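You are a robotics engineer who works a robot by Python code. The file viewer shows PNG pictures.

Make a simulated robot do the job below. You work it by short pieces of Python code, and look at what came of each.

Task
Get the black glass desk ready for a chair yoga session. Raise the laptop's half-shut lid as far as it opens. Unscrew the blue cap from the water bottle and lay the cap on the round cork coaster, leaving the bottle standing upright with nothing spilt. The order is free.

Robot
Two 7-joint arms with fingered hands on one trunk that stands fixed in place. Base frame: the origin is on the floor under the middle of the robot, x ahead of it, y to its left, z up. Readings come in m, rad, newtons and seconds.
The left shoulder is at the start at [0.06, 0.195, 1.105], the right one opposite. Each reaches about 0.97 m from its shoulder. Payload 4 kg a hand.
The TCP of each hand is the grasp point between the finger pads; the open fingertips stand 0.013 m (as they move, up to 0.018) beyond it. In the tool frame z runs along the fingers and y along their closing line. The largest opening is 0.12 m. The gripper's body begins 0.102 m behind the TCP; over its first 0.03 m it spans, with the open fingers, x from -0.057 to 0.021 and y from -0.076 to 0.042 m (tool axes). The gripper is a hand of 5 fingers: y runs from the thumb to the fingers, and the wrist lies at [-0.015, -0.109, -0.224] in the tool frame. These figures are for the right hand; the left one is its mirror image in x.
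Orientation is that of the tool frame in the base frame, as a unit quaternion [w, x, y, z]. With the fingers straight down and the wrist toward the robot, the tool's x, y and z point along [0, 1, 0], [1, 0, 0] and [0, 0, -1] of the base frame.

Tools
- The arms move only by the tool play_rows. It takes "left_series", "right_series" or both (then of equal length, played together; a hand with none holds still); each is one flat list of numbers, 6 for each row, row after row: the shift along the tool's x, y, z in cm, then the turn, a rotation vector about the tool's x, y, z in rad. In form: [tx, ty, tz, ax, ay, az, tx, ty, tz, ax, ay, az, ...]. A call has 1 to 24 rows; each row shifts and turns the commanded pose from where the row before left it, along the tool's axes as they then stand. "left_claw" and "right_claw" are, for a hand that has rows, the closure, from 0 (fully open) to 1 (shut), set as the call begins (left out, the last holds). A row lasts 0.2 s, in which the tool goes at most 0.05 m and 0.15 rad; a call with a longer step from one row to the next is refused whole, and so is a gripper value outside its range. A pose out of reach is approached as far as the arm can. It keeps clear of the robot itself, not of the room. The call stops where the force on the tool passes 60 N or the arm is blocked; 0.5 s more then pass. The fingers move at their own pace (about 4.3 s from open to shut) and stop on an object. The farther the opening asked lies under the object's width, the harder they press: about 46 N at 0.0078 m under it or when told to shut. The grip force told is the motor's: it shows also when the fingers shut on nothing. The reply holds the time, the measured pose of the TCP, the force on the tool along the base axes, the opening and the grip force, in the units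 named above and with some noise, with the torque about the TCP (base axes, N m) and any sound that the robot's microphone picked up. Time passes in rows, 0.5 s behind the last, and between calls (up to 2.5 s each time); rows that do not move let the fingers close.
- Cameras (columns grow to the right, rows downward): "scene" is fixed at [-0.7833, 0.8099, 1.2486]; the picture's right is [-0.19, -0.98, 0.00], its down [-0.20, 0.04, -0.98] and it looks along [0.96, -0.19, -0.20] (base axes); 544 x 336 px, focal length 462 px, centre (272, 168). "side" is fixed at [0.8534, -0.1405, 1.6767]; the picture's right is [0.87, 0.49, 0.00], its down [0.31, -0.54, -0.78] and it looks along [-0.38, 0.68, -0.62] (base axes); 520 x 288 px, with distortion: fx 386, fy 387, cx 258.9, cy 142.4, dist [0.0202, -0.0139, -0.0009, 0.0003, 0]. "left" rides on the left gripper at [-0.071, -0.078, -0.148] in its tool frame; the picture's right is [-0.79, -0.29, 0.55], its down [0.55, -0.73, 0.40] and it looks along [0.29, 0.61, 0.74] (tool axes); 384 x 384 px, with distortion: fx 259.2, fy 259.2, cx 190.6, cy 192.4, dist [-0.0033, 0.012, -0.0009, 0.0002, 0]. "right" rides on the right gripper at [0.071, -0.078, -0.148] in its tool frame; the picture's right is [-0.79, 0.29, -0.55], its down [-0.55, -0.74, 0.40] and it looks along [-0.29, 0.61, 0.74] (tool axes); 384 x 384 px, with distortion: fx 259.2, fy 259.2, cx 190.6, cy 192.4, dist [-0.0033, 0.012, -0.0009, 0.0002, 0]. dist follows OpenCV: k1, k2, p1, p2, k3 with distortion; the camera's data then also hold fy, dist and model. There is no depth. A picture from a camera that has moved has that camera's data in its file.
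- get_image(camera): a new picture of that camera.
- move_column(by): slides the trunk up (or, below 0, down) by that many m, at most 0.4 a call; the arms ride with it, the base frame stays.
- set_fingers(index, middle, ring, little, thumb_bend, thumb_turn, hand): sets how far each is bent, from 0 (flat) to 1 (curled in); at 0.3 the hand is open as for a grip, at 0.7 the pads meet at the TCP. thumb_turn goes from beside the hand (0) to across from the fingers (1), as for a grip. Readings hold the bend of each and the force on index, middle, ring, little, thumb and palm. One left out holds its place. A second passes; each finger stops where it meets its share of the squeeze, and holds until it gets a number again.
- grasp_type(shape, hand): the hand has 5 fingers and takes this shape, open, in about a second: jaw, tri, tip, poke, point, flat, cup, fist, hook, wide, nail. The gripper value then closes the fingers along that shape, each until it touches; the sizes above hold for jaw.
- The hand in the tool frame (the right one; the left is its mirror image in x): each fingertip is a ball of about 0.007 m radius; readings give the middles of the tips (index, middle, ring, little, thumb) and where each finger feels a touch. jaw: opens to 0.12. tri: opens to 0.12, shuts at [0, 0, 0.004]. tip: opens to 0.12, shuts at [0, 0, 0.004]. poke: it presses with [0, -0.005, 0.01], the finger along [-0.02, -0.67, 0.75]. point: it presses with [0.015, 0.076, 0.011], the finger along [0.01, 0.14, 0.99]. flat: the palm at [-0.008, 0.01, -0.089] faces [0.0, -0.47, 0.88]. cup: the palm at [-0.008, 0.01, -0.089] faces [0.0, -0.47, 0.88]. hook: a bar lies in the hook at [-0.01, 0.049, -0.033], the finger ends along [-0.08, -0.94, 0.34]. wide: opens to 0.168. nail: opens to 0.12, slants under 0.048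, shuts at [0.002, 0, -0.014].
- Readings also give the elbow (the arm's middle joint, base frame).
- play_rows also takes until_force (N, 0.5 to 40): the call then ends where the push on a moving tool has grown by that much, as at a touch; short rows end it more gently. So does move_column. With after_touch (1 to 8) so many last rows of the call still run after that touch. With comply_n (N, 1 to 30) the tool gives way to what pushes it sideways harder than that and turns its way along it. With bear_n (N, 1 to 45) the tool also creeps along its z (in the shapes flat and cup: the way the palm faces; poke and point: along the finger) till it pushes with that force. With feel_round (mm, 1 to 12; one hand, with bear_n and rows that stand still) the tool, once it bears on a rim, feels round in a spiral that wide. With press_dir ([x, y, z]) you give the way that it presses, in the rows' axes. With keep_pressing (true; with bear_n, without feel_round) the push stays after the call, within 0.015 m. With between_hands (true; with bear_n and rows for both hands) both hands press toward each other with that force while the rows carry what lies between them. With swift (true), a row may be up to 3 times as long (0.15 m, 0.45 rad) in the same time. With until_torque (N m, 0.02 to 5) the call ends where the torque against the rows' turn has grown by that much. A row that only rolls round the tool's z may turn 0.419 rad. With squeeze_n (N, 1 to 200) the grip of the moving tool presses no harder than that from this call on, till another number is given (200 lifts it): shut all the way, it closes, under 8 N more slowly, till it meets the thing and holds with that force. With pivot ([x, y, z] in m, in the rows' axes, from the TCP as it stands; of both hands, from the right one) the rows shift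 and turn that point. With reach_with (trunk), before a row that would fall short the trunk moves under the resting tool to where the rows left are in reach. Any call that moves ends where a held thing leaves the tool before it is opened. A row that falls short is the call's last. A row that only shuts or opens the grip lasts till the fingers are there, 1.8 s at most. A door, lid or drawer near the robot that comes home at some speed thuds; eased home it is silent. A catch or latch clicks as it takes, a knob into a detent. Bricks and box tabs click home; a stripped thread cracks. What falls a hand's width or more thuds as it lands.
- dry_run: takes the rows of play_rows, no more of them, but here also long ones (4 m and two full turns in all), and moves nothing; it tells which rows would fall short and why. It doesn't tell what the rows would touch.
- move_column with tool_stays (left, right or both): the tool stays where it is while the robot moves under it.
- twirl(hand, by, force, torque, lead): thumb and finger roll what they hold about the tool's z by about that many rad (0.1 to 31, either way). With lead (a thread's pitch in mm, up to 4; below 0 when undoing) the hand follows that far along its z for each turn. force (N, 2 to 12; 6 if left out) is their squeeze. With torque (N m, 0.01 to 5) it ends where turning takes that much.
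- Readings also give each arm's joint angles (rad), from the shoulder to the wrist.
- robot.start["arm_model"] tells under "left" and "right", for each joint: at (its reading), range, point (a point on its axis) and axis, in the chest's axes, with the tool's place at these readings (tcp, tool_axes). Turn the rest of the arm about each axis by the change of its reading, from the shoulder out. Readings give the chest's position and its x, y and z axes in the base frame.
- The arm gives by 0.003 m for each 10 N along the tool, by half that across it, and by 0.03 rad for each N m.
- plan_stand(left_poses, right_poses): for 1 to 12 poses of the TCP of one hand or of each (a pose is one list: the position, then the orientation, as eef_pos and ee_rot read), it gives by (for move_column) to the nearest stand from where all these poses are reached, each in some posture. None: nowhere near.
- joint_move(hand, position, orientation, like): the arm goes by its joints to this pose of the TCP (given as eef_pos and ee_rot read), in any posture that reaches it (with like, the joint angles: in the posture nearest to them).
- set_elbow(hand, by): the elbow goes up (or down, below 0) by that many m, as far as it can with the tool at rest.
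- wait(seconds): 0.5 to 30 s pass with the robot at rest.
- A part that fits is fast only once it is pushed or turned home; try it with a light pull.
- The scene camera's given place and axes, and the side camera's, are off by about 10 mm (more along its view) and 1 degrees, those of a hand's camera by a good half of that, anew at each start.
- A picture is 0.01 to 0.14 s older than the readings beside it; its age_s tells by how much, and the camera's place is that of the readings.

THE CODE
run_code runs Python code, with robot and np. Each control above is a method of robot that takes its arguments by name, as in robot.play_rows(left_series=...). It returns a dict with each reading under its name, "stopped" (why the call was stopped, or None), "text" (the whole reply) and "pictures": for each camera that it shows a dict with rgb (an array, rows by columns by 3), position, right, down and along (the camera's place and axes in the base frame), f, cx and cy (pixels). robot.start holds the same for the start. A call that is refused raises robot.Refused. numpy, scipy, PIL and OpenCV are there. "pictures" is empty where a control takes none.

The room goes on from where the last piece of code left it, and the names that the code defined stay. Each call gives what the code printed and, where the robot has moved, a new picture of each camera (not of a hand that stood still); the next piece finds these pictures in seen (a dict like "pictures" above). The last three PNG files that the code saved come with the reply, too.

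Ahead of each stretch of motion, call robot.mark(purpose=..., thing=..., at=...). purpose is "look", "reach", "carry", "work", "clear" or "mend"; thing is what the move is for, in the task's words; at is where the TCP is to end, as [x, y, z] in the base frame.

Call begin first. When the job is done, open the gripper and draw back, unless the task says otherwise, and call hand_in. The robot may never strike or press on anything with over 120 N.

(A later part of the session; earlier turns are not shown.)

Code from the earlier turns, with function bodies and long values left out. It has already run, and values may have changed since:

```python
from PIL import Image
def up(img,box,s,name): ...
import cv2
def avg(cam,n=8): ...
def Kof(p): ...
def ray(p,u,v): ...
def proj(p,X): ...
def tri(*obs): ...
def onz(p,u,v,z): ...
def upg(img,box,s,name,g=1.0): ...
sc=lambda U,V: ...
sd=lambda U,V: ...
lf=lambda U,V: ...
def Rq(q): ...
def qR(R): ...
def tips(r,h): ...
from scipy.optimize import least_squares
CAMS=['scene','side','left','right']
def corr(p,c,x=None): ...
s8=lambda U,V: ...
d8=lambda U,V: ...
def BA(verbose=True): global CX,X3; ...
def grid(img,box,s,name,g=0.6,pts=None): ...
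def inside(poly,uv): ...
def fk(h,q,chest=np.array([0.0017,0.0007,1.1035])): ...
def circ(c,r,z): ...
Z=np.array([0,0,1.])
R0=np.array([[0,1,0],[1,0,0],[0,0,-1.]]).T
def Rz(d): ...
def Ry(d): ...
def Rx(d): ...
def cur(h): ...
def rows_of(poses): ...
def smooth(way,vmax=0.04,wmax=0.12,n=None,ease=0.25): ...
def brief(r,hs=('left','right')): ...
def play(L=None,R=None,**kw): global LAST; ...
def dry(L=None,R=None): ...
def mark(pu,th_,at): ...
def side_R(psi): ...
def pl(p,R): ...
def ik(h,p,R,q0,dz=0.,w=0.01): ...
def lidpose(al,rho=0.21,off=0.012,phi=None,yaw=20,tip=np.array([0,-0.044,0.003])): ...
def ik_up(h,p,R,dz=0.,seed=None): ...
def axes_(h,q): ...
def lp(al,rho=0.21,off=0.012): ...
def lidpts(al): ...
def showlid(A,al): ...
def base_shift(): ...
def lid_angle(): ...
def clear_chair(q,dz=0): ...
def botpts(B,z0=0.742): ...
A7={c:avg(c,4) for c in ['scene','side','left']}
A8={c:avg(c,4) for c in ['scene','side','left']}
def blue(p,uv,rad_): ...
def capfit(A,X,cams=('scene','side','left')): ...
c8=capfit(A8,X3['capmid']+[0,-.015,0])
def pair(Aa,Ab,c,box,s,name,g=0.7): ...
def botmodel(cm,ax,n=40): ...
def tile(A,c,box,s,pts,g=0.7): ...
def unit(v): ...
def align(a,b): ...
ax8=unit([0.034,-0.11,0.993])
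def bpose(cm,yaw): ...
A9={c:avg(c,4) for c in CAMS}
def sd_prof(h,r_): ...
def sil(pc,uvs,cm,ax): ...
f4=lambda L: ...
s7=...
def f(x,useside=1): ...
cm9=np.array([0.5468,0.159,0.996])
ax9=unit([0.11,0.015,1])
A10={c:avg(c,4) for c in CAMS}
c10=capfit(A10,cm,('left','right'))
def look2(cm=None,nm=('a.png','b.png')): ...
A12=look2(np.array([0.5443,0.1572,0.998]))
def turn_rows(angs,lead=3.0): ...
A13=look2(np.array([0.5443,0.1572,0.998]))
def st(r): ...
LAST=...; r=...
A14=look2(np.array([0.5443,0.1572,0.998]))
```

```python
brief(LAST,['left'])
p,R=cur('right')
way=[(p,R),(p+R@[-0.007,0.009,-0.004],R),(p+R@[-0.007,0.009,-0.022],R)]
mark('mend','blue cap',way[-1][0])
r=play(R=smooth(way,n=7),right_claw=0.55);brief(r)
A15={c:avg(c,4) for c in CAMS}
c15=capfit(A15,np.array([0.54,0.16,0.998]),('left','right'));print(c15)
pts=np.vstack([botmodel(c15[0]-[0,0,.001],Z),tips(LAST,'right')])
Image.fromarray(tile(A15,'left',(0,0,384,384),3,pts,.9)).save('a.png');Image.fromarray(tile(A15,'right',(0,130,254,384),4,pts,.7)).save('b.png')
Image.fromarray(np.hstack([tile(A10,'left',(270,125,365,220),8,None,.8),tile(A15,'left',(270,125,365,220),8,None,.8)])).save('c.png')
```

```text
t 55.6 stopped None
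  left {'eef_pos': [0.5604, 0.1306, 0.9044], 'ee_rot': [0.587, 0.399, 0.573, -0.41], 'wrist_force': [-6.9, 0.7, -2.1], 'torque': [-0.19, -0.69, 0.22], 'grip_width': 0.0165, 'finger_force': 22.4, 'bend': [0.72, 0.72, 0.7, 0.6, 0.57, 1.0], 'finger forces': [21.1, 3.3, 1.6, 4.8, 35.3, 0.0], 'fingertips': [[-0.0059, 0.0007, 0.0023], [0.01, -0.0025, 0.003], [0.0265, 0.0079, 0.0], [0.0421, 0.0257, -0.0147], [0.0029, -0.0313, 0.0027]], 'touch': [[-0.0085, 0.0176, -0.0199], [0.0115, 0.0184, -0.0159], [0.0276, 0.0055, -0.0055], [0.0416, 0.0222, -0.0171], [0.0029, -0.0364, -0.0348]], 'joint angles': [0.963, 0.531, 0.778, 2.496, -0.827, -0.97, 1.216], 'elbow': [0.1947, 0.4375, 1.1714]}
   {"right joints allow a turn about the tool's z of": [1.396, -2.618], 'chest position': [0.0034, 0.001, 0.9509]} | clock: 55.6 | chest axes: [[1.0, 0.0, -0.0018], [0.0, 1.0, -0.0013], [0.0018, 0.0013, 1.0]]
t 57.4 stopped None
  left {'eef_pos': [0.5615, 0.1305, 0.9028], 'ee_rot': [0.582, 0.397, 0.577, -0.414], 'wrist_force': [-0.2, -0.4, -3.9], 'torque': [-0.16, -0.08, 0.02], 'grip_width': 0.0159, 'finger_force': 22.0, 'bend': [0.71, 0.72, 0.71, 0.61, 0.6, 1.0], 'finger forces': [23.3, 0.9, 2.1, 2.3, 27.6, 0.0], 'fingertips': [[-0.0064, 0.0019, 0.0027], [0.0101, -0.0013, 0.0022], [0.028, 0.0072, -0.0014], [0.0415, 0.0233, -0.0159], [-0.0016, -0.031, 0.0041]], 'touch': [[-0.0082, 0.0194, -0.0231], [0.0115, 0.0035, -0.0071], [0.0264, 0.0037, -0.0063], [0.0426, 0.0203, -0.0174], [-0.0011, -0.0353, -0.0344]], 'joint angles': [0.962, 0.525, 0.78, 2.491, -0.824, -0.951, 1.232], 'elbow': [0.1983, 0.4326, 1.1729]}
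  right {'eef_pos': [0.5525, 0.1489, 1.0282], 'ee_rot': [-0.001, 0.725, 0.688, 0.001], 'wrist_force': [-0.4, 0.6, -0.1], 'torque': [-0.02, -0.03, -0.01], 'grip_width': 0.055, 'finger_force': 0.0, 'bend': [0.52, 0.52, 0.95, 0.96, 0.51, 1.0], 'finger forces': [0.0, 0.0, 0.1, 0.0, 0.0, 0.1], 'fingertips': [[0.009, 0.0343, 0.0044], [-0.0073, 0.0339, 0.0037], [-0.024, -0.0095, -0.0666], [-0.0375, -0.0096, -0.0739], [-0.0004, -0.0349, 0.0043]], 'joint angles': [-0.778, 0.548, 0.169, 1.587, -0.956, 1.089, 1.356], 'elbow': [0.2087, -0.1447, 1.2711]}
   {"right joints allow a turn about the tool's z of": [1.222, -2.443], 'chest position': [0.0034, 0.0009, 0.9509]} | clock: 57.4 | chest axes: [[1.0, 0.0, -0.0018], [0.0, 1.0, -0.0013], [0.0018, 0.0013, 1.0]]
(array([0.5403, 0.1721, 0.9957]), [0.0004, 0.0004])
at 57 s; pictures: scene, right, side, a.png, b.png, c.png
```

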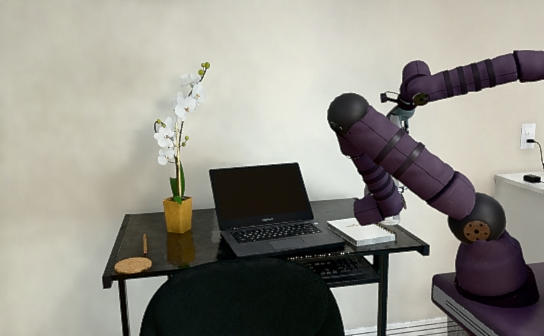

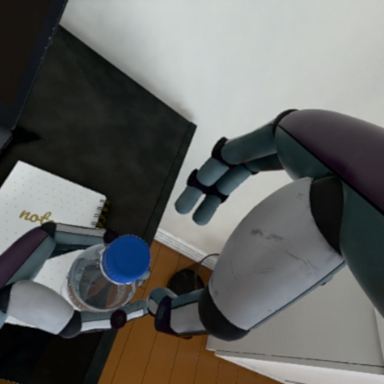

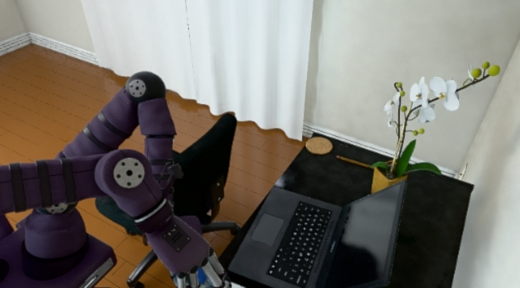

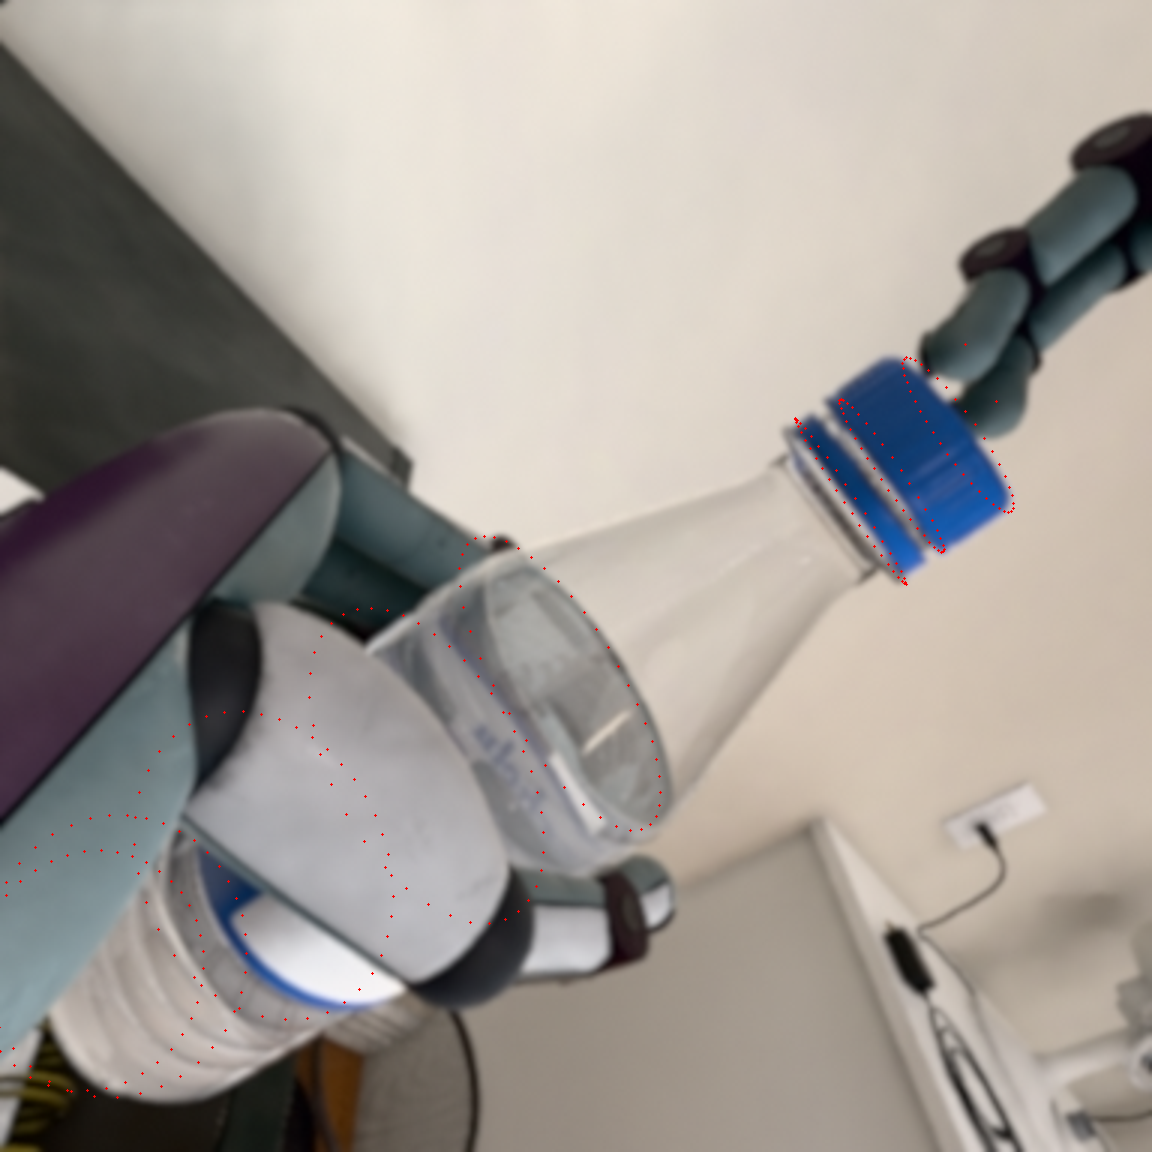

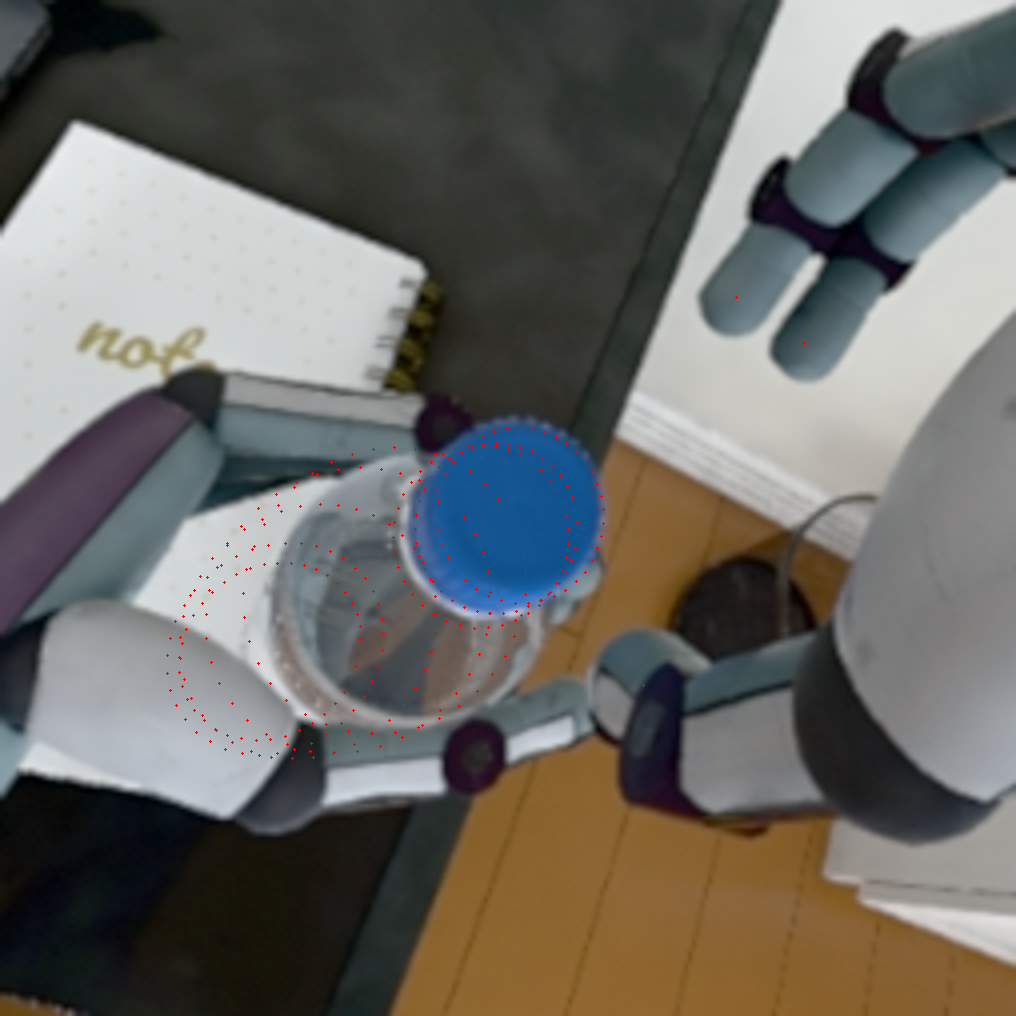

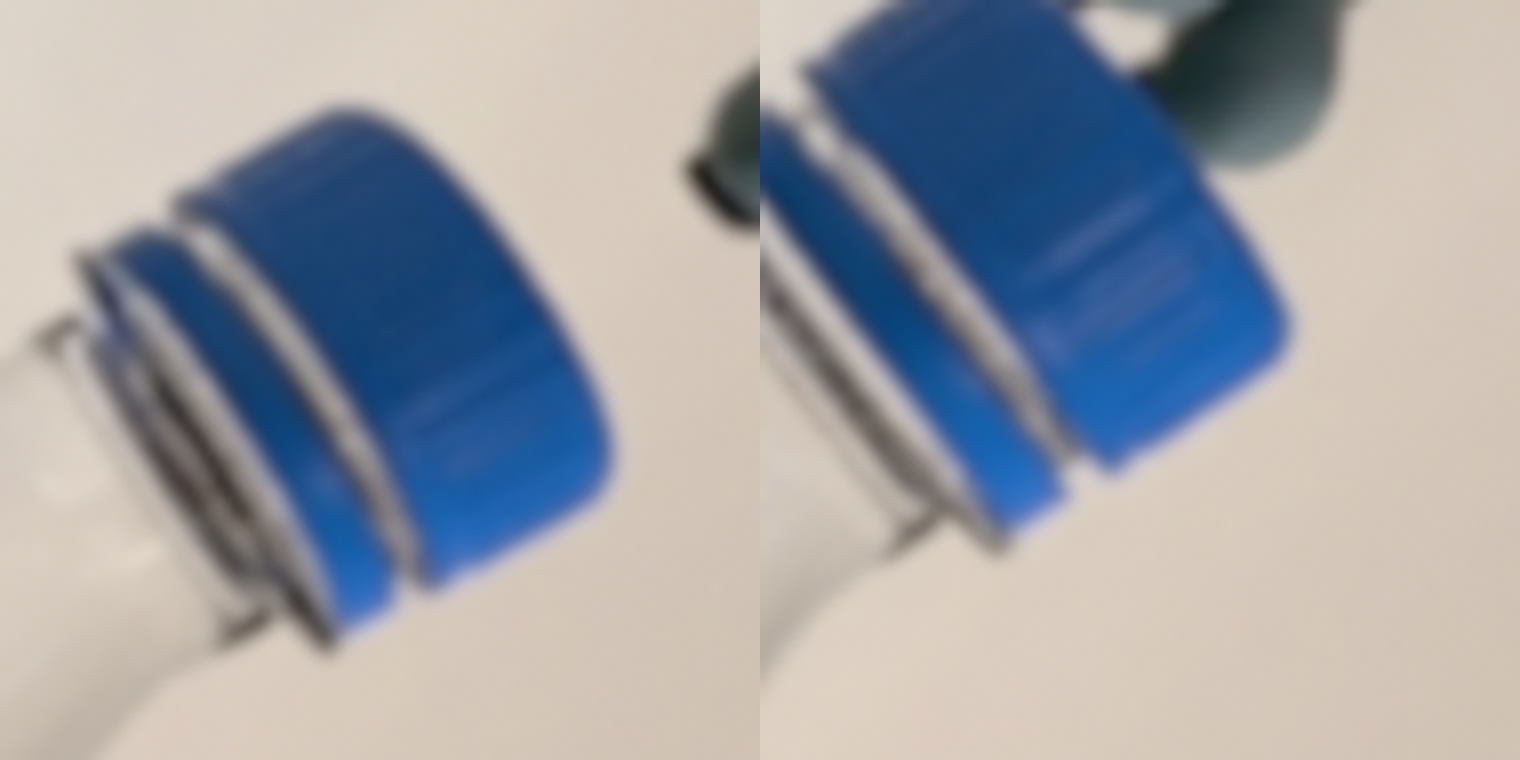

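```python
c7=capfit(A7,X3['capmid']);CM0=c7[0].copy();print(c7)
bias=sil(corr(A7['left'],'left'),s7,c7[0],Z);print((bias*1000).round(1))
def fitbottle(A,sl_,sr_,x0,ctop=None):
    pc=corr(A['left'],'left');pr_=corr(A['right'],'right')
    def f(x):
        a=unit([x[3],x[4],1]);o=[(sil(pc,sl_,x[:3],a)-bias)/0.0006]
        if sr_ is not None: o.append((sil(pr_,sr_,x[:3],a)+0.001)/0.0006)
        if ctop is not None: o.append((proj(pr_,x[:3]+0.008*a)[0]-ctop)/0.7)
        return np.concatenate(o)
    s=least_squares(f,np.r_[x0,0,0],x_scale=[.001]*3+[.01]*2,loss='soft_l1');print(s.x,s.fun.round(1))
    return s.x[:3],unit([s.x[3],s.x[4],1])
sl15=np.array([(897,358),(945,402),(985,455),(1011,503),(855,378),(975,532),(740,484),(620,520),(810,630),(720,745),(385,642),(595,868),(330,1028),(270,1065),(220,1092),(165,1102),(110,1088),(68,1055),(50,1022)])/3
sr15=np.array([(268,625),(283,690),(410,730),(330,718),(340,478),(390,458),(530,675)])/4+[0,130]
fitbottle(A15,sl15,None,c15[0])
cm15,ax15=fitbottle(A15,sl15,sr15,c15[0],np.array([517,505])/4+[0,130])
p,R=cur('left');print(R.T@(cm15-p),R.T@ax15)
pts=botmodel(cm15,ax15)
Image.fromarray(np.hstack([tile(A15,'left',(0,100,384,384),2,pts,.9),tile(A15,'right',(40,200,182,342),4,pts,.7)])).save('a.png')
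```

```text
(array([0.5712, 0.7716, 0.9529]), [0.0012, 0.0006, 0.0013])
[ 0.5 -0.3 -0.4 -0.3  0.9  0.2 -1.1 -1.1 -1.7 -1.1 -0.7 -1.9 -2.6 -0.9 -0.1  1.   0.2  0.5  0.4]
[ 0.5382  0.1739  0.9942 -0.0288  0.0931] [ 0.1  0.3  0.3  1.   0.2 -0.  -1.1 -0.5 -1.8 -3.2 -2.9 -1.   2.4  0.7 -0.3 -1.6 -0.6  0.2  1.1]
[ 0.5412  0.1723  0.9946 -0.0217  0.099 ] [  0.3   0.8   0.7   2.3   0.    1.5  -1.3  -0.3  -1.3  -3.1  -1.7  -0.4   2.   -0.   -0.   -0.    2.7   4.5   5.9  -9.2 -16.2  -5.8 -17.2   1.5
   0.2   2.6   0.4   0.5]
[-0.0926 -0.0062 -0.0444] [-0.9968 -0.0021 -0.0804]
at 57 s; pictures: a.png
```

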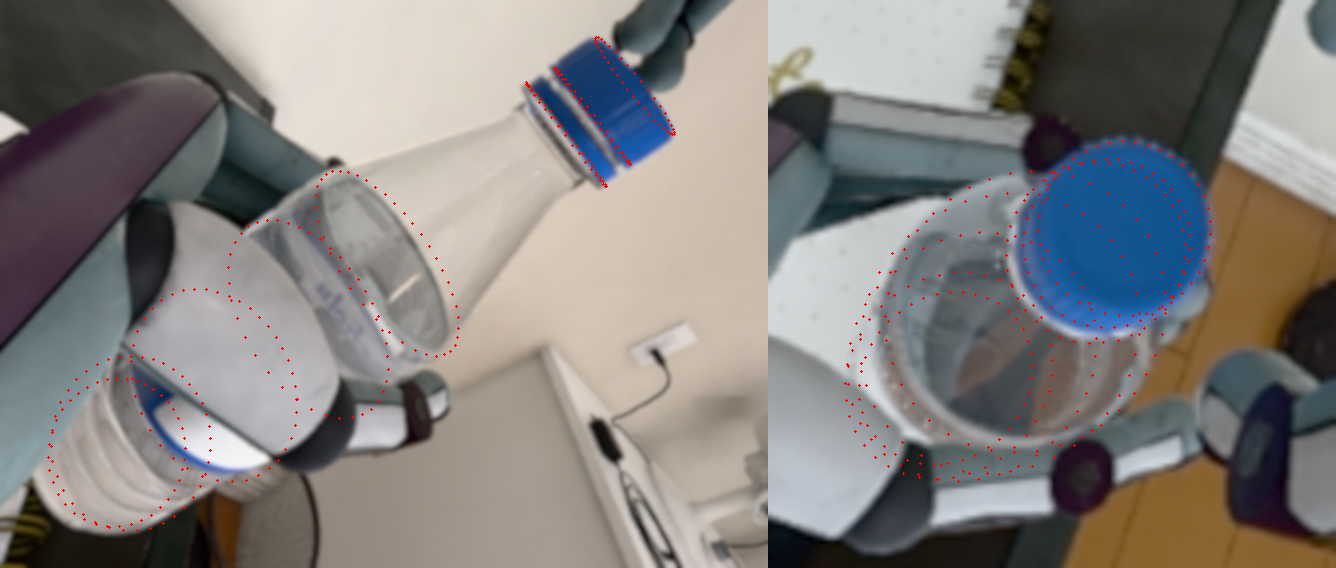

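```python
cm15=np.array([0.5405,0.1722,0.9946]);ax15=unit([-0.027,0.098,1])
p,R=cur('left');CT=R.T@(cm15-p);AT=R.T@ax15
Rn=align(ax15,Z)@R;CW=np.array([0.5425,0.163,0.996])
plf=smooth([(p,R),(CW-Rn@CT,Rn)],n=7)
pr=smooth([cur('right'),(CW+[0,0,0.03],Rz(-63)@R0)],wmax=0.14)
mark('reach','blue cap',CW+[0,0,.009])
r=play(L=plf,R=pr,right_claw=0.58);brief(r)
A16={c:avg(c,4) for c in ('left','right')}
c16=capfit(A16,CW,('left','right'));print(c16)
A16=look2(c16[0]-[0,0,.001])
```

```text
t 59.9 stopped None
  left {'eef_pos': [0.5613, 0.1294, 0.9008], 'ee_rot': [0.555, 0.419, 0.603, -0.391], 'wrist_force': [-0.3, 0.4, -3.5], 'torque': [-0.15, -0.06, 0.0], 'grip_width': 0.0151, 'finger_force': 21.7, 'bend': [0.71, 0.72, 0.7, 0.61, 0.58, 1.0], 'finger forces': [22.7, 0.4, 1.8, 2.5, 26.5, 0.1], 'fingertips': [[-0.0049, 0.0016, 0.0031], [0.0114, -0.0015, 0.0027], [0.028, 0.0072, -0.0014], [0.0417, 0.024, -0.0159], [0.0014, -0.0318, 0.0042]], 'touch': [[-0.0083, 0.0193, -0.0236], [0.0119, 0.0174, -0.0154], [0.0277, 0.0052, -0.0063], [0.0411, 0.0206, -0.018], [-0.0002, -0.0345, -0.0342]], 'joint angles': [0.935, 0.457, 0.778, 2.496, -0.777, -0.885, 1.206], 'elbow': [0.1868, 0.4189, 1.1911]}
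  right {'eef_pos': [0.5416, 0.164, 1.027], 'ee_rot': [0.001, 0.972, 0.236, -0.003], 'wrist_force': [-0.1, 0.2, 0.8], 'torque': [-0.01, 0.0, 0.04], 'grip_width': 0.0522, 'finger_force': 0.2, 'bend': [0.53, 0.53, 0.95, 0.96, 0.52, 1.0], 'finger forces': [0.0, 0.1, 0.1, 0.0, 0.0, 0.0], 'fingertips': [[0.0093, 0.031, 0.0036], [-0.0088, 0.0321, 0.0054], [-0.0244, -0.011, -0.0651], [-0.0368, -0.0098, -0.0731], [0.0, -0.0335, 0.004]], 'joint angles': [-0.96, 0.946, 0.014, 0.986, -0.768, 1.833, 2.051], 'elbow': [0.2347, -0.0181, 1.2043]}
   {"left joints allow a turn about the tool's z of": [5.76, -0.873], "right joints allow a turn about the tool's z of": [0.175, -3.491], 'chest position': [0.0035, 0.0013, 0.9509]} | clock: 59.9 | chest axes: [[1.0, 0.0, -0.0019], [0.0, 1.0, -0.0016], [0.0019, 0.0016, 1.0]]
(array([0.54  , 0.1643, 0.9965]), [0.001, 0.001])
at 60 s; pictures: scene, right, left, side, a.png
```

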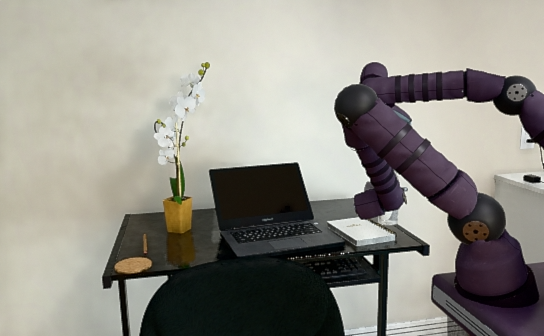

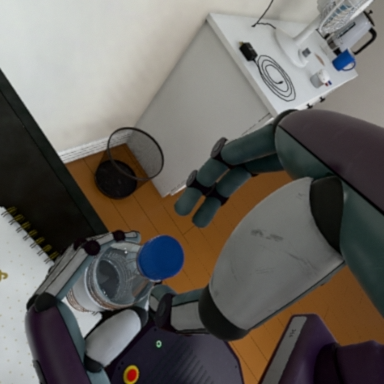

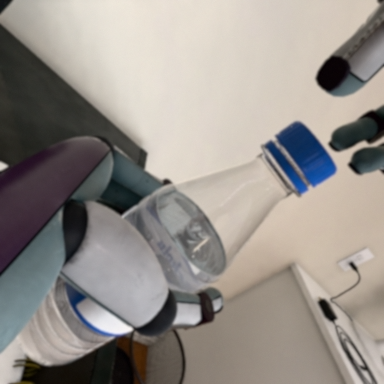

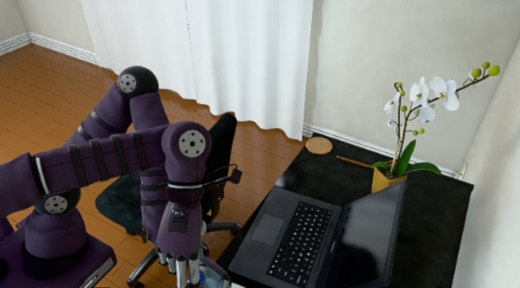

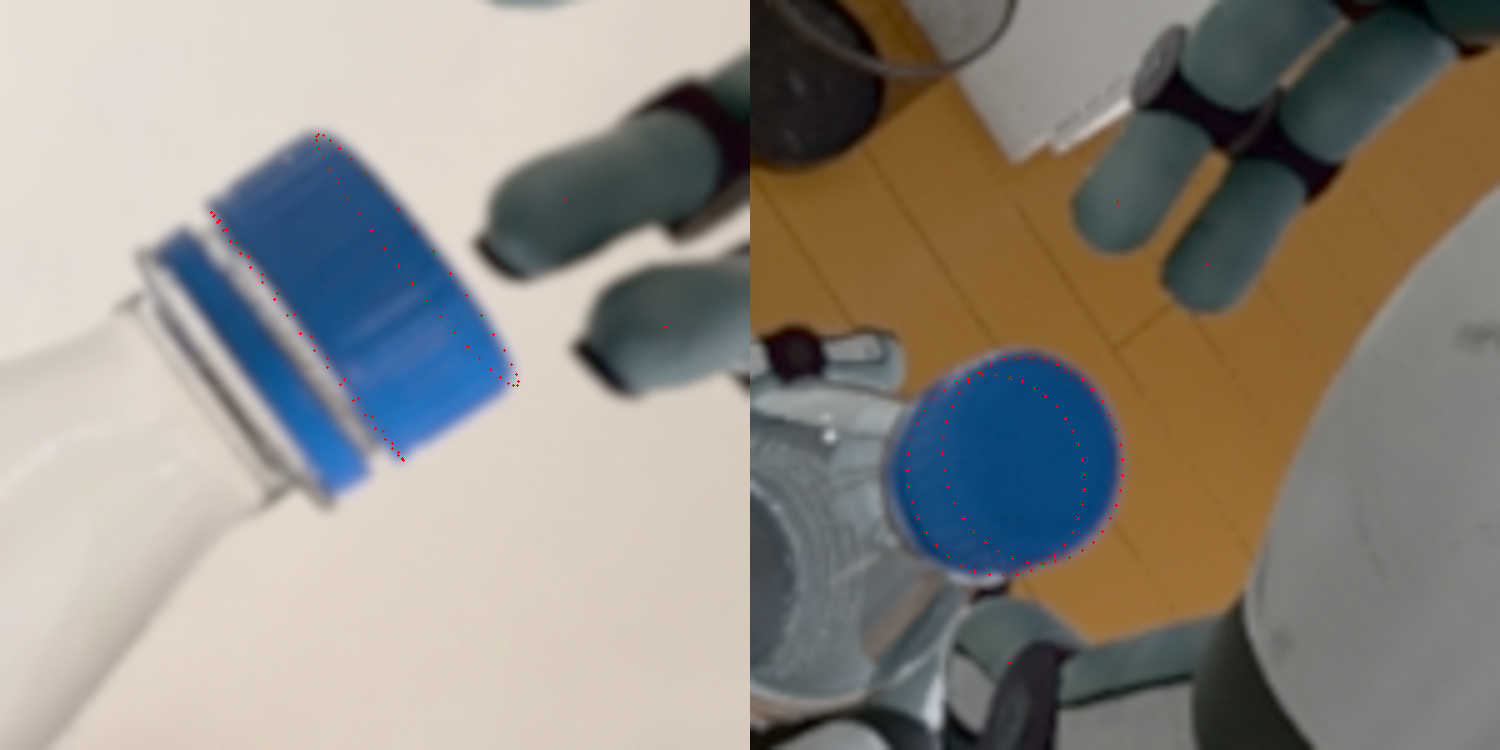

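```python
tg=np.array([0.5402,0.1645,1.0036])
r=play(R=smooth([cur('right'),(tg,Rz(-63)@R0)],n=4),right_claw=0.64)
LAST=r=robot.play_rows(right_series=[0.]*6*3,right_claw=1.0,squeeze_n=14);st(r);print(r.get('right_touch'))
if min(r['right_finger forces'][0],r['right_finger forces'][1],r['right_finger forces'][4])>2:
    mark('work','blue cap',tg+[0,0,.002])
    LAST=r=robot.play_rows(right_series=turn_rows([0.05,0.1,0.15,0.2,0.2,0.2,0.15]),until_torque=0.3);st(r)
A17=look2(tg-[0,0,.008])
```

```text
t 63.2 None Tq [0.0, -0.02, 0.04] [-0.2, -0.16, -0.01] F [0.4, -1.4, 0.3] ff [5.9, 5.3, 0.0, 0.0, 9.7, 0.1] 
   tips [[0.0092, 0.019, 0.0046], [-0.0092, 0.019, 0.0043], [-0.0004, -0.0203, 0.0046]] z [0.5412, 0.1654, 1.0019] []
[[0.0063, 0.0152, 0.0051], [-0.0066, 0.0148, 0.0042], None, None, [-0.0005, -0.0143, 0.0024]]
t 65.7 None Tq [-0.01, -0.02, -0.04] [-0.34, -0.32, 0.08] F [2.6, -2.0, 0.4] ff [3.5, 0.0, 0.0, 0.1, 0.1, 0.0] 
   tips [[0.008, 0.0091, 0.0034], [-0.0085, 0.0072, 0.0023], [-0.0018, -0.0019, 0.0]] z [0.5418, 0.1641, 1.0044] []
at 66 s; pictures: scene, right, side, a.png
```

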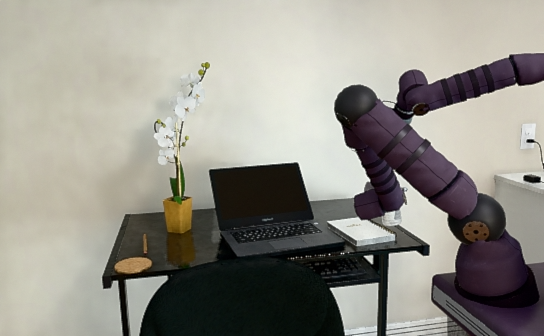

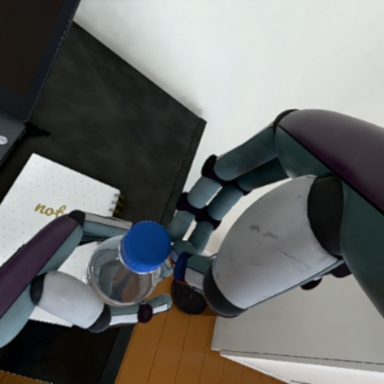

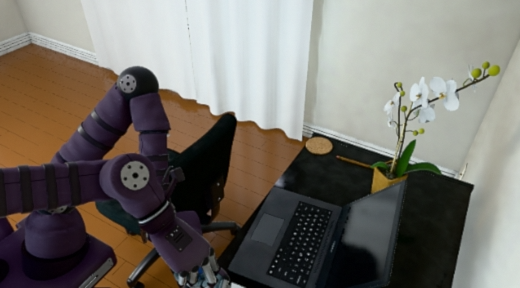

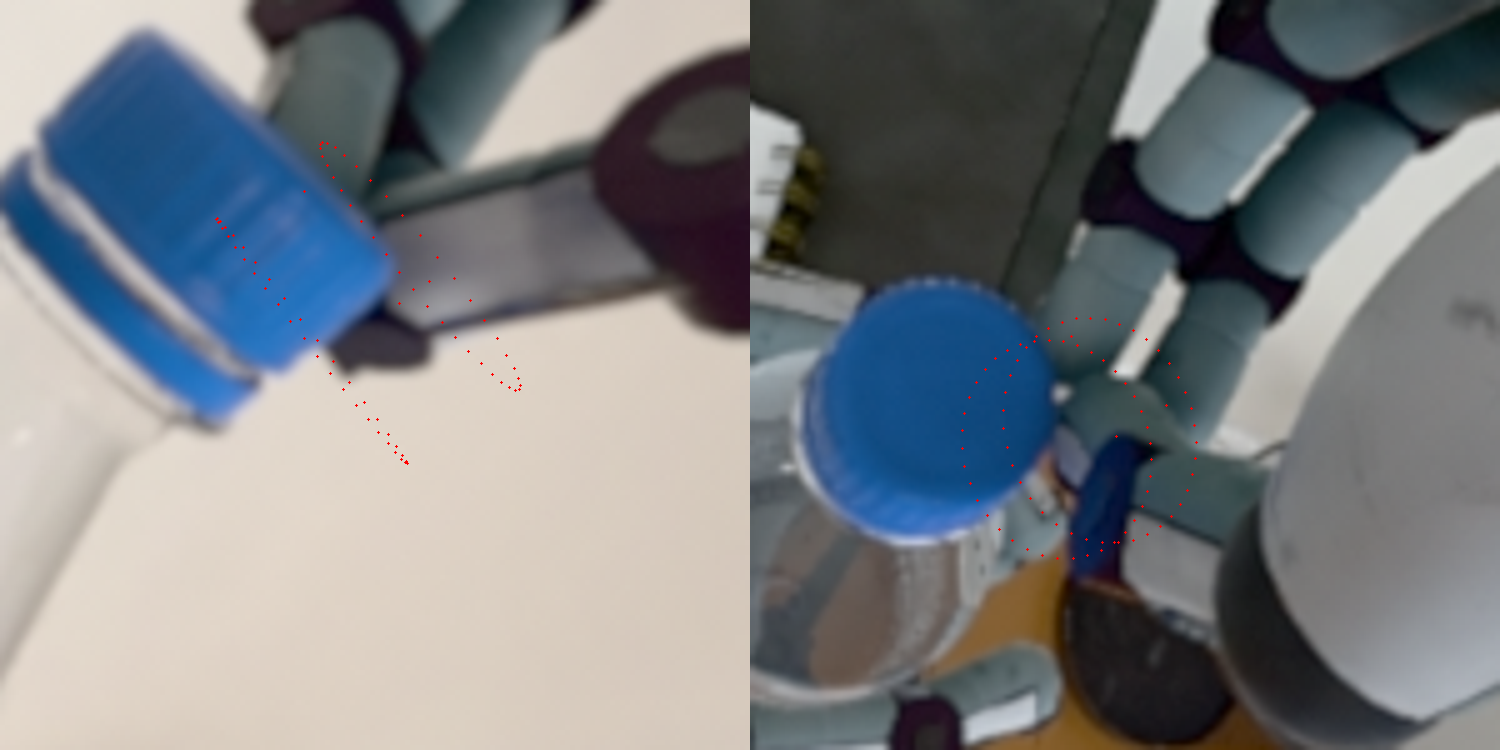

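```python
print(LAST['text'])
Image.fromarray(tile(A17,'left',(0,0,384,384),3,None,.8)).save('a.png');Image.fromarray(tile(A17,'right',(0,130,254,384),4,None,.7)).save('b.png')
```

```text
clock: 65.7
left_eef_pos: [0.5604, 0.1305, 0.9003]
left_ee_rot: [0.559, 0.418, 0.601, -0.391]
left_wrist_force: [-3.0, 3.2, -4.1]
left_torque: [-0.34, -0.32, 0.08]
left_grip_width: 0.0141
left_finger_force: 22.0
left_shape: jaw
left_bend: [0.72, 0.73, 0.7, 0.61, 0.6, 1.0]
left_finger forces: [19.0, 0.9, 3.6, 4.2, 26.9, 0.1]
left_fingertips: [[-0.004, -0.0002, 0.0017], [0.011, -0.0047, -0.0002], [0.028, 0.0072, -0.0014], [0.0417, 0.024, -0.0159], [0.001, -0.0309, 0.0047]]
left_touch: [[-0.0077, 0.0177, -0.0235], [0.0138, 0.0172, -0.0188], [0.0277, 0.005, -0.0054], [0.0412, 0.0207, -0.0166], [0.0016, -0.0355, -0.0387]]
left_joint angles: [0.939, 0.459, 0.778, 2.499, -0.782, -0.894, 1.204]
left_elbow: [0.1868, 0.4169, 1.1901]
right_eef_pos: [0.5418, 0.1641, 1.0044]
right_ee_rot: [0.002, 0.725, 0.689, 0.002]
right_wrist_force: [2.6, -2.0, 0.4]
right_torque: [-0.01, -0.02, -0.04]
right_grip_width: 0.0098
right_finger_force: 13.9
right_shape: tri
right_bend: [0.7, 0.71, 1.0, 1.0, 0.75, 1.0]
right_finger forces: [3.5, 0.0, 0.0, 0.1, 0.1, 0.0]
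right_fingertips: [[0.008, 0.0091, 0.0034], [-0.0085, 0.0072, 0.0023], [-0.024, -0.0052, -0.0777], [-0.0375, -0.007, -0.0849], [-0.0018, -0.0019, 0.0]]
right_touch: [[0.0115, 0.0047, 0.0045], -, -, -, -]
right_joint angles: [-0.806, 0.564, 0.152, 1.644, -0.986, 1.051, 1.433]
right_elbow: [0.2073, -0.1372, 1.2684]
right joints allow a turn about the tool's z of: [1.396, -2.618]
trunk travel left (down, up): [-0.374, 0.216]
chest position: [0.0018, 0.0017, 0.9505]
chest axes: [[1.0, 0.0, -0.0018], [0.0, 1.0, -0.0013], [0.0018, 0.0013, 1.0]]
at 66 s; pictures: a.png, b.png
```

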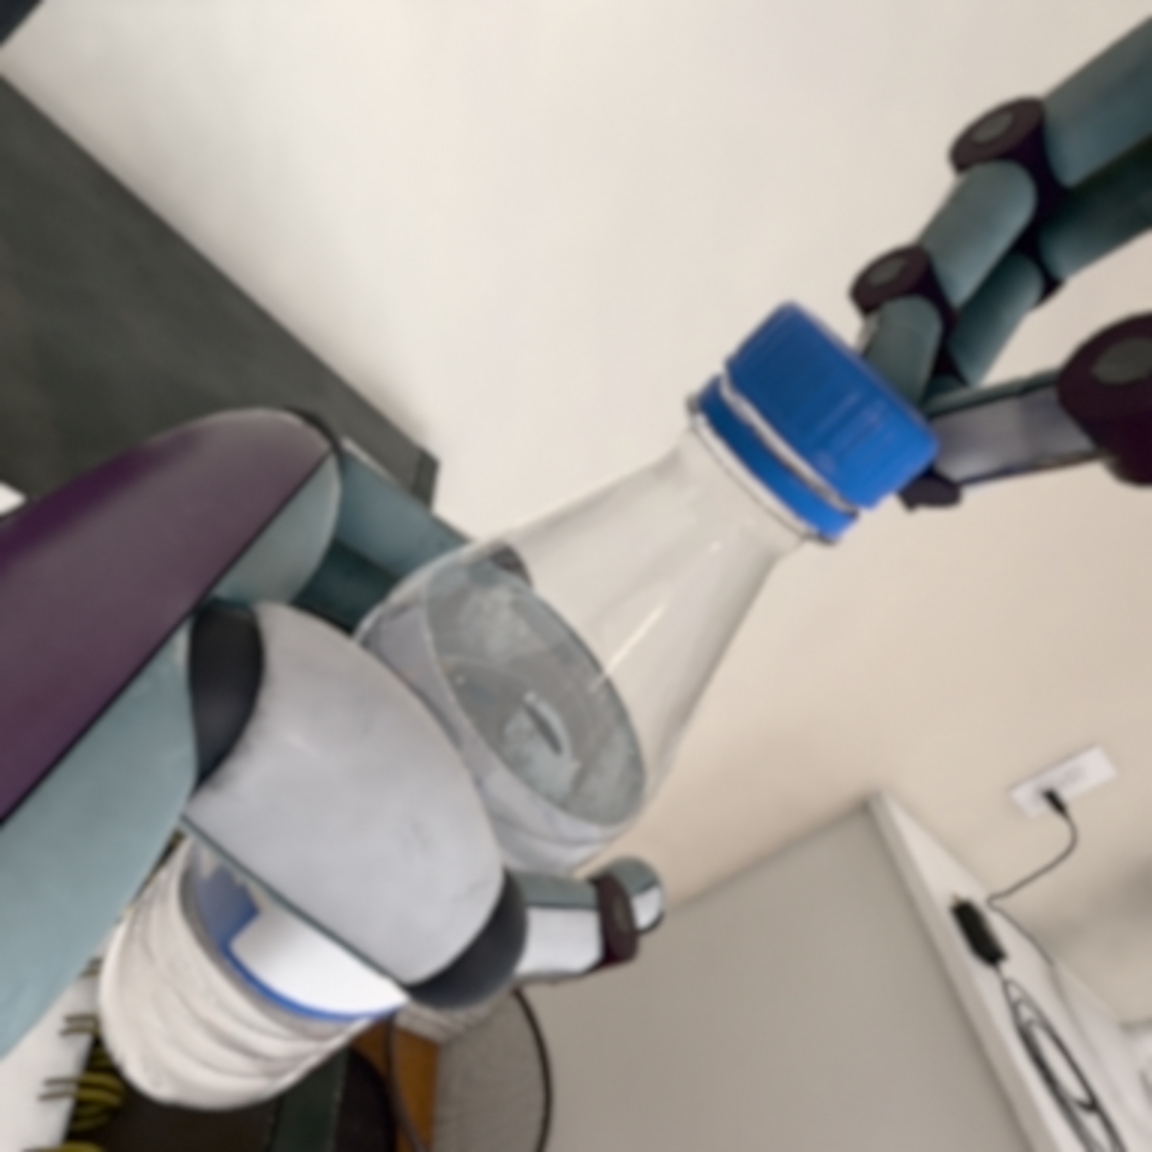

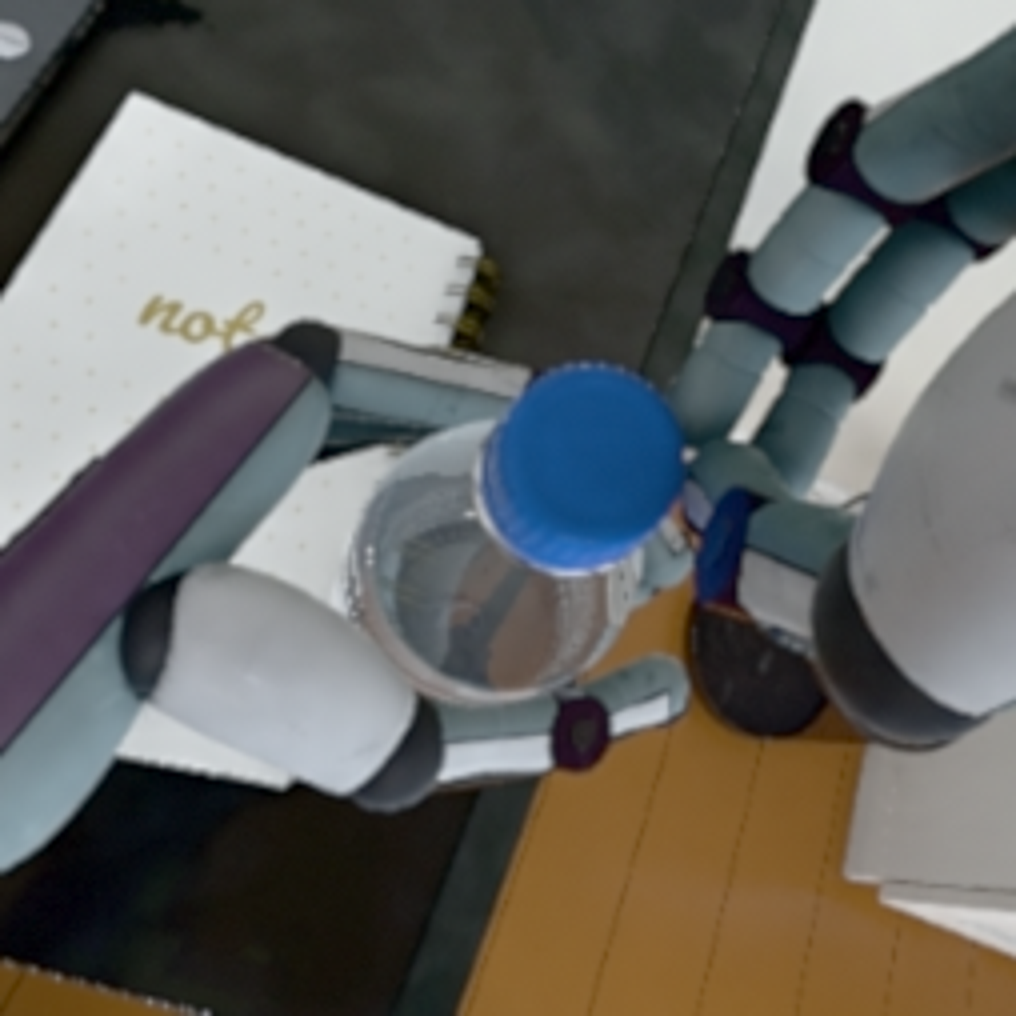

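```python
from scipy.ndimage import map_coordinates,gaussian_filter
def bluemap(p):
    a=p['rgb'];return (a[...,2]-a[...,0])/(a[...,2]+a[...,0]+20)
def render_cap(pc,box,cm,ax,gap,dims):
    rc,hc,rr,hr,rn=dims
    e1=unit(np.cross(ax,[1,0,0]));e2=np.cross(ax,e1);M=np.c_[e1,e2,ax]
    SS=4;u,v=np.meshgrid(box[0]+(np.arange((box[2]-box[0])*SS)+.5)/SS,box[1]+(np.arange((box[3]-box[1])*SS)+.5)/SS)
    d=((u-pc['cx'])/pc['f'])[...,None]*pc['right']+((v-pc['cy'])/pc['f'])[...,None]*pc['down']+pc['along']
    d=d@M;o=(pc['position']-cm)@M
    def cyl(r_,z0,z1):
        a=d[...,0]**2+d[...,1]**2;b=d[...,0]*o[0]+d[...,1]*o[1];c=o[0]**2+o[1]**2-r_*r_;D=b*b-a*c
        s=np.sqrt(np.maximum(D,0));t0=(-b-s)/a;t1=(-b+s)/a
        ta=(z0-o[2])/d[...,2];tb=(z1-o[2])/d[...,2]
        lo=np.maximum(t0,np.minimum(ta,tb));hi=np.minimum(t1,np.maximum(ta,tb))
        return np.where((D>0)&(lo<hi),lo,9)
    b=np.minimum(np.minimum(cyl(rr,-hr,0),cyl(rc,gap,gap+hc-.001)),cyl(rc-.001,gap,gap+hc));n=np.minimum(cyl(rn,-.008,.01),cyl(.0162,-hr-.0015,-hr))
    m=((b<9)&(b<=n)).astype(float)
    return gaussian_filter(m,SS*1.0)[SS//2::SS,SS//2::SS]
def fitgap(A,X,dims=(.0152,.0117,.0148,.0035,.0128),ax0=Z,show=None):
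    pc=corr(A['left'],'left');uv=proj(pc,X)[0];uv,_=blue(pc,uv,70);uv,_=blue(pc,uv,50)
    box=(int(uv[0]-48),int(uv[1]-48),min(384,int(uv[0]+48)),int(uv[1]+48))
    a=pc['rgb'][box[1]:box[3],box[0]:box[2]]
    m=np.clip((bluemap(pc)[box[1]:box[3],box[0]:box[2]]+0.05)/0.4,0,1)
    o,d=ray(pc,*uv);X0=o+d*np.linalg.norm(X-o)-0.005*ax0
    def f(x): return (render_cap(pc,box,X0+x[:3]*1e-3,unit(ax0+[x[3]*.03,x[4]*.03,0]),x[5]*1e-3,dims)-m).ravel()
    x=np.array([0,0,0,0,0,1.8])
    for it in range(14):
        r0=f(x);J=np.array([(f(x+e*.3)-f(x-e*.3))/.6 for e in np.eye(6)]).T
        dx=-np.linalg.solve(J.T@J+1e-2*np.eye(6),J.T@r0);x=x+dx*1.2
        if abs(dx).max()<.02: break
    return x[5],X0+x[:3]*1e-3,unit(ax0+[x[3]*.03,x[4]*.03,0]),float((f(x)**2).sum()),np.hstack([m,m+f(x).reshape(m.shape)])
ims=[]
for n_,A,X,a0 in [('7',A7,c7[0],Z),('8',A8,c8[0],ax8),('9',A9,cm9,ax9),('10',A10,c10[0],Z),('14',A14,cm15,ax15),('15',A15,cm15,ax15),('16',A16,c16[0],Z),('17',A17,c16[0]+[0,.02,0],unit([0,.2,1]))]:
    g_=fitgap(A,X,ax0=a0);print(n_,round(g_[0],2),g_[1],g_[2],round(g_[3],1));ims.append(cv2.resize(g_[4],(384,192)))
Image.fromarray((np.clip(np.vstack([np.hstack(ims[:4]),np.hstack(ims[4:])]),0,1)*255).astype(np.uint8)).save('a.png')
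```

```text
7 2.45 [0.5705 0.7712 0.9467] [-0.0087 -0.0081  0.9999] 44.1
8 2.47 [0.5692 0.7545 0.9481] [ 0.0404 -0.1031  0.9938] 64.4
9 2.53 [0.5475 0.1576 0.9914] [0.1114 0.0038 0.9938] 53.5
10 2.66 [0.5446 0.1553 0.9921] [-0.0026 -0.035   0.9994] 59.9
14 2.56 [0.529  0.1725 0.9877] [-0.0678  0.0201  0.9975] 214.5
15 2.55 [0.5365 0.1749 0.9876] [-0.0056  0.0689  0.9976] 281.1
16 2.44 [0.5389 0.1654 0.9899] [ 0.0086 -0.027   0.9996] 85.8
17 2.33 [0.5329 0.1863 0.9857] [-0.0713  0.2061  0.9759] 320.0
at 66 s; pictures: a.png
```

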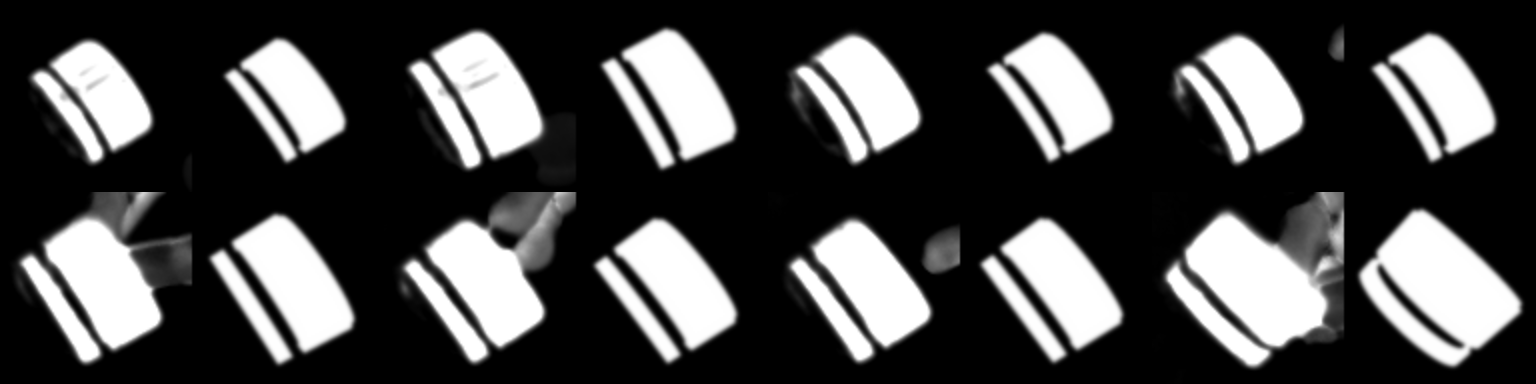

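```python
p,R=cur('right')
way=[(p,R),(p+R@[-0.012,0.004,-0.004],R),(p+R@[-0.02,0.004,-0.03],R)]
mark('mend','blue cap',way[-1][0])
r=play(R=smooth(way,n=6),right_claw=0.5)
LAST=r=robot.grasp_type(shape='tip',hand='right');brief(r)
A18={c:avg(c,4) for c in CAMS}
c18=capfit(A18,np.array([0.535,0.185,0.993]),('left','right'));print(c18)
g_=fitgap(A18,c18[0],ax0=unit([0,.2,1]));print(g_[:4])
pr_=corr(A17['right'],'right')
print([onz(pr_,U/4,130+V/4,.762) for U,V in [(133,88),(482,240),(495,290),(115,757),(290,790)]])
pts=botmodel(c18[0]-[0,0,.001],g_[2])
Image.fromarray(tile(A18,'left',(0,0,384,384),3,pts,.9)).save('a.png');Image.fromarray(tile(A18,'right',(0,130,254,384),4,pts,.7)).save('b.png')
Image.fromarray(tile(A18,'scene',(320,160,440,260),7,pts)).save('c.png')
```

```text
t 68.3 stopped None
  left {'eef_pos': [0.562, 0.1305, 0.8999], 'ee_rot': [0.555, 0.419, 0.603, -0.391], 'wrist_force': [0.0, -0.7, -3.5], 'torque': [-0.12, -0.06, 0.0], 'grip_width': 0.0137, 'finger_force': 21.5, 'bend': [0.72, 0.73, 0.71, 0.62, 0.6, 1.0], 'finger forces': [20.7, 0.1, 1.9, 2.0, 23.0, 0.1], 'fingertips': [[-0.0053, 0.0004, 0.0018], [0.0099, -0.0052, 0.001], [0.0265, 0.0068, -0.0016], [0.0422, 0.0233, -0.0167], [-0.0002, -0.0307, 0.0044]], 'touch': [[-0.008, 0.0172, -0.0238], None, [0.0275, 0.0038, -0.0056], [0.042, 0.0207, -0.0178], [-0.0002, -0.0351, -0.0375]], 'joint angles': [0.935, 0.456, 0.778, 2.496, -0.778, -0.885, 1.208], 'elbow': [0.1862, 0.4189, 1.1932]}
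  right {'eef_pos': [0.5434, 0.1466, 1.0325], 'ee_rot': [0.001, 0.726, 0.688, 0.001], 'wrist_force': [-0.6, -0.4, 1.0], 'torque': [-0.01, 0.01, -0.01], 'grip_width': 0.1102, 'finger_force': 0.0, 'bend': [0.3, 0.92, 0.95, 0.96, 0.37, 0.98], 'finger forces': [0.0, 0.0, 0.1, 0.1, 0.1, 0.0], 'fingertips': [[0.0004, 0.0656, 0.0057], [-0.0082, -0.0072, -0.0536], [-0.0233, -0.0098, -0.0661], [-0.0369, -0.0108, -0.0725], [0.0008, -0.0659, 0.0008]], 'joint angles': [-0.794, 0.517, 0.161, 1.616, -0.949, 1.091, 1.363], 'elbow': [0.1987, -0.1501, 1.2727]}
   {'chest position': [0.0018, 0.0016, 0.9505]} | clock: 68.3 | chest axes: [[1.0, 0.0, -0.0018], [0.0, 1.0, -0.0012], [0.0018, 0.0012, 1.0]]
(array([0.5407, 0.1809, 0.9921]), [0.0003, 0.0003])
(np.float64(2.3594219577605813), array([0.5398, 0.1817, 0.9868]), array([-0.0418,  0.1623,  0.9859]), 81.49172103055506)
[array([0.6841, 0.3264, 0.762 ]), array([0.703 , 0.1897, 0.762 ]), array([0.6853, 0.1753, 0.762 ]), array([0.4889, 0.2111, 0.762 ]), array([0.4959, 0.1609, 0.762 ])]
at 69 s; pictures: scene, right, side, a.png, b.png, c.png
```

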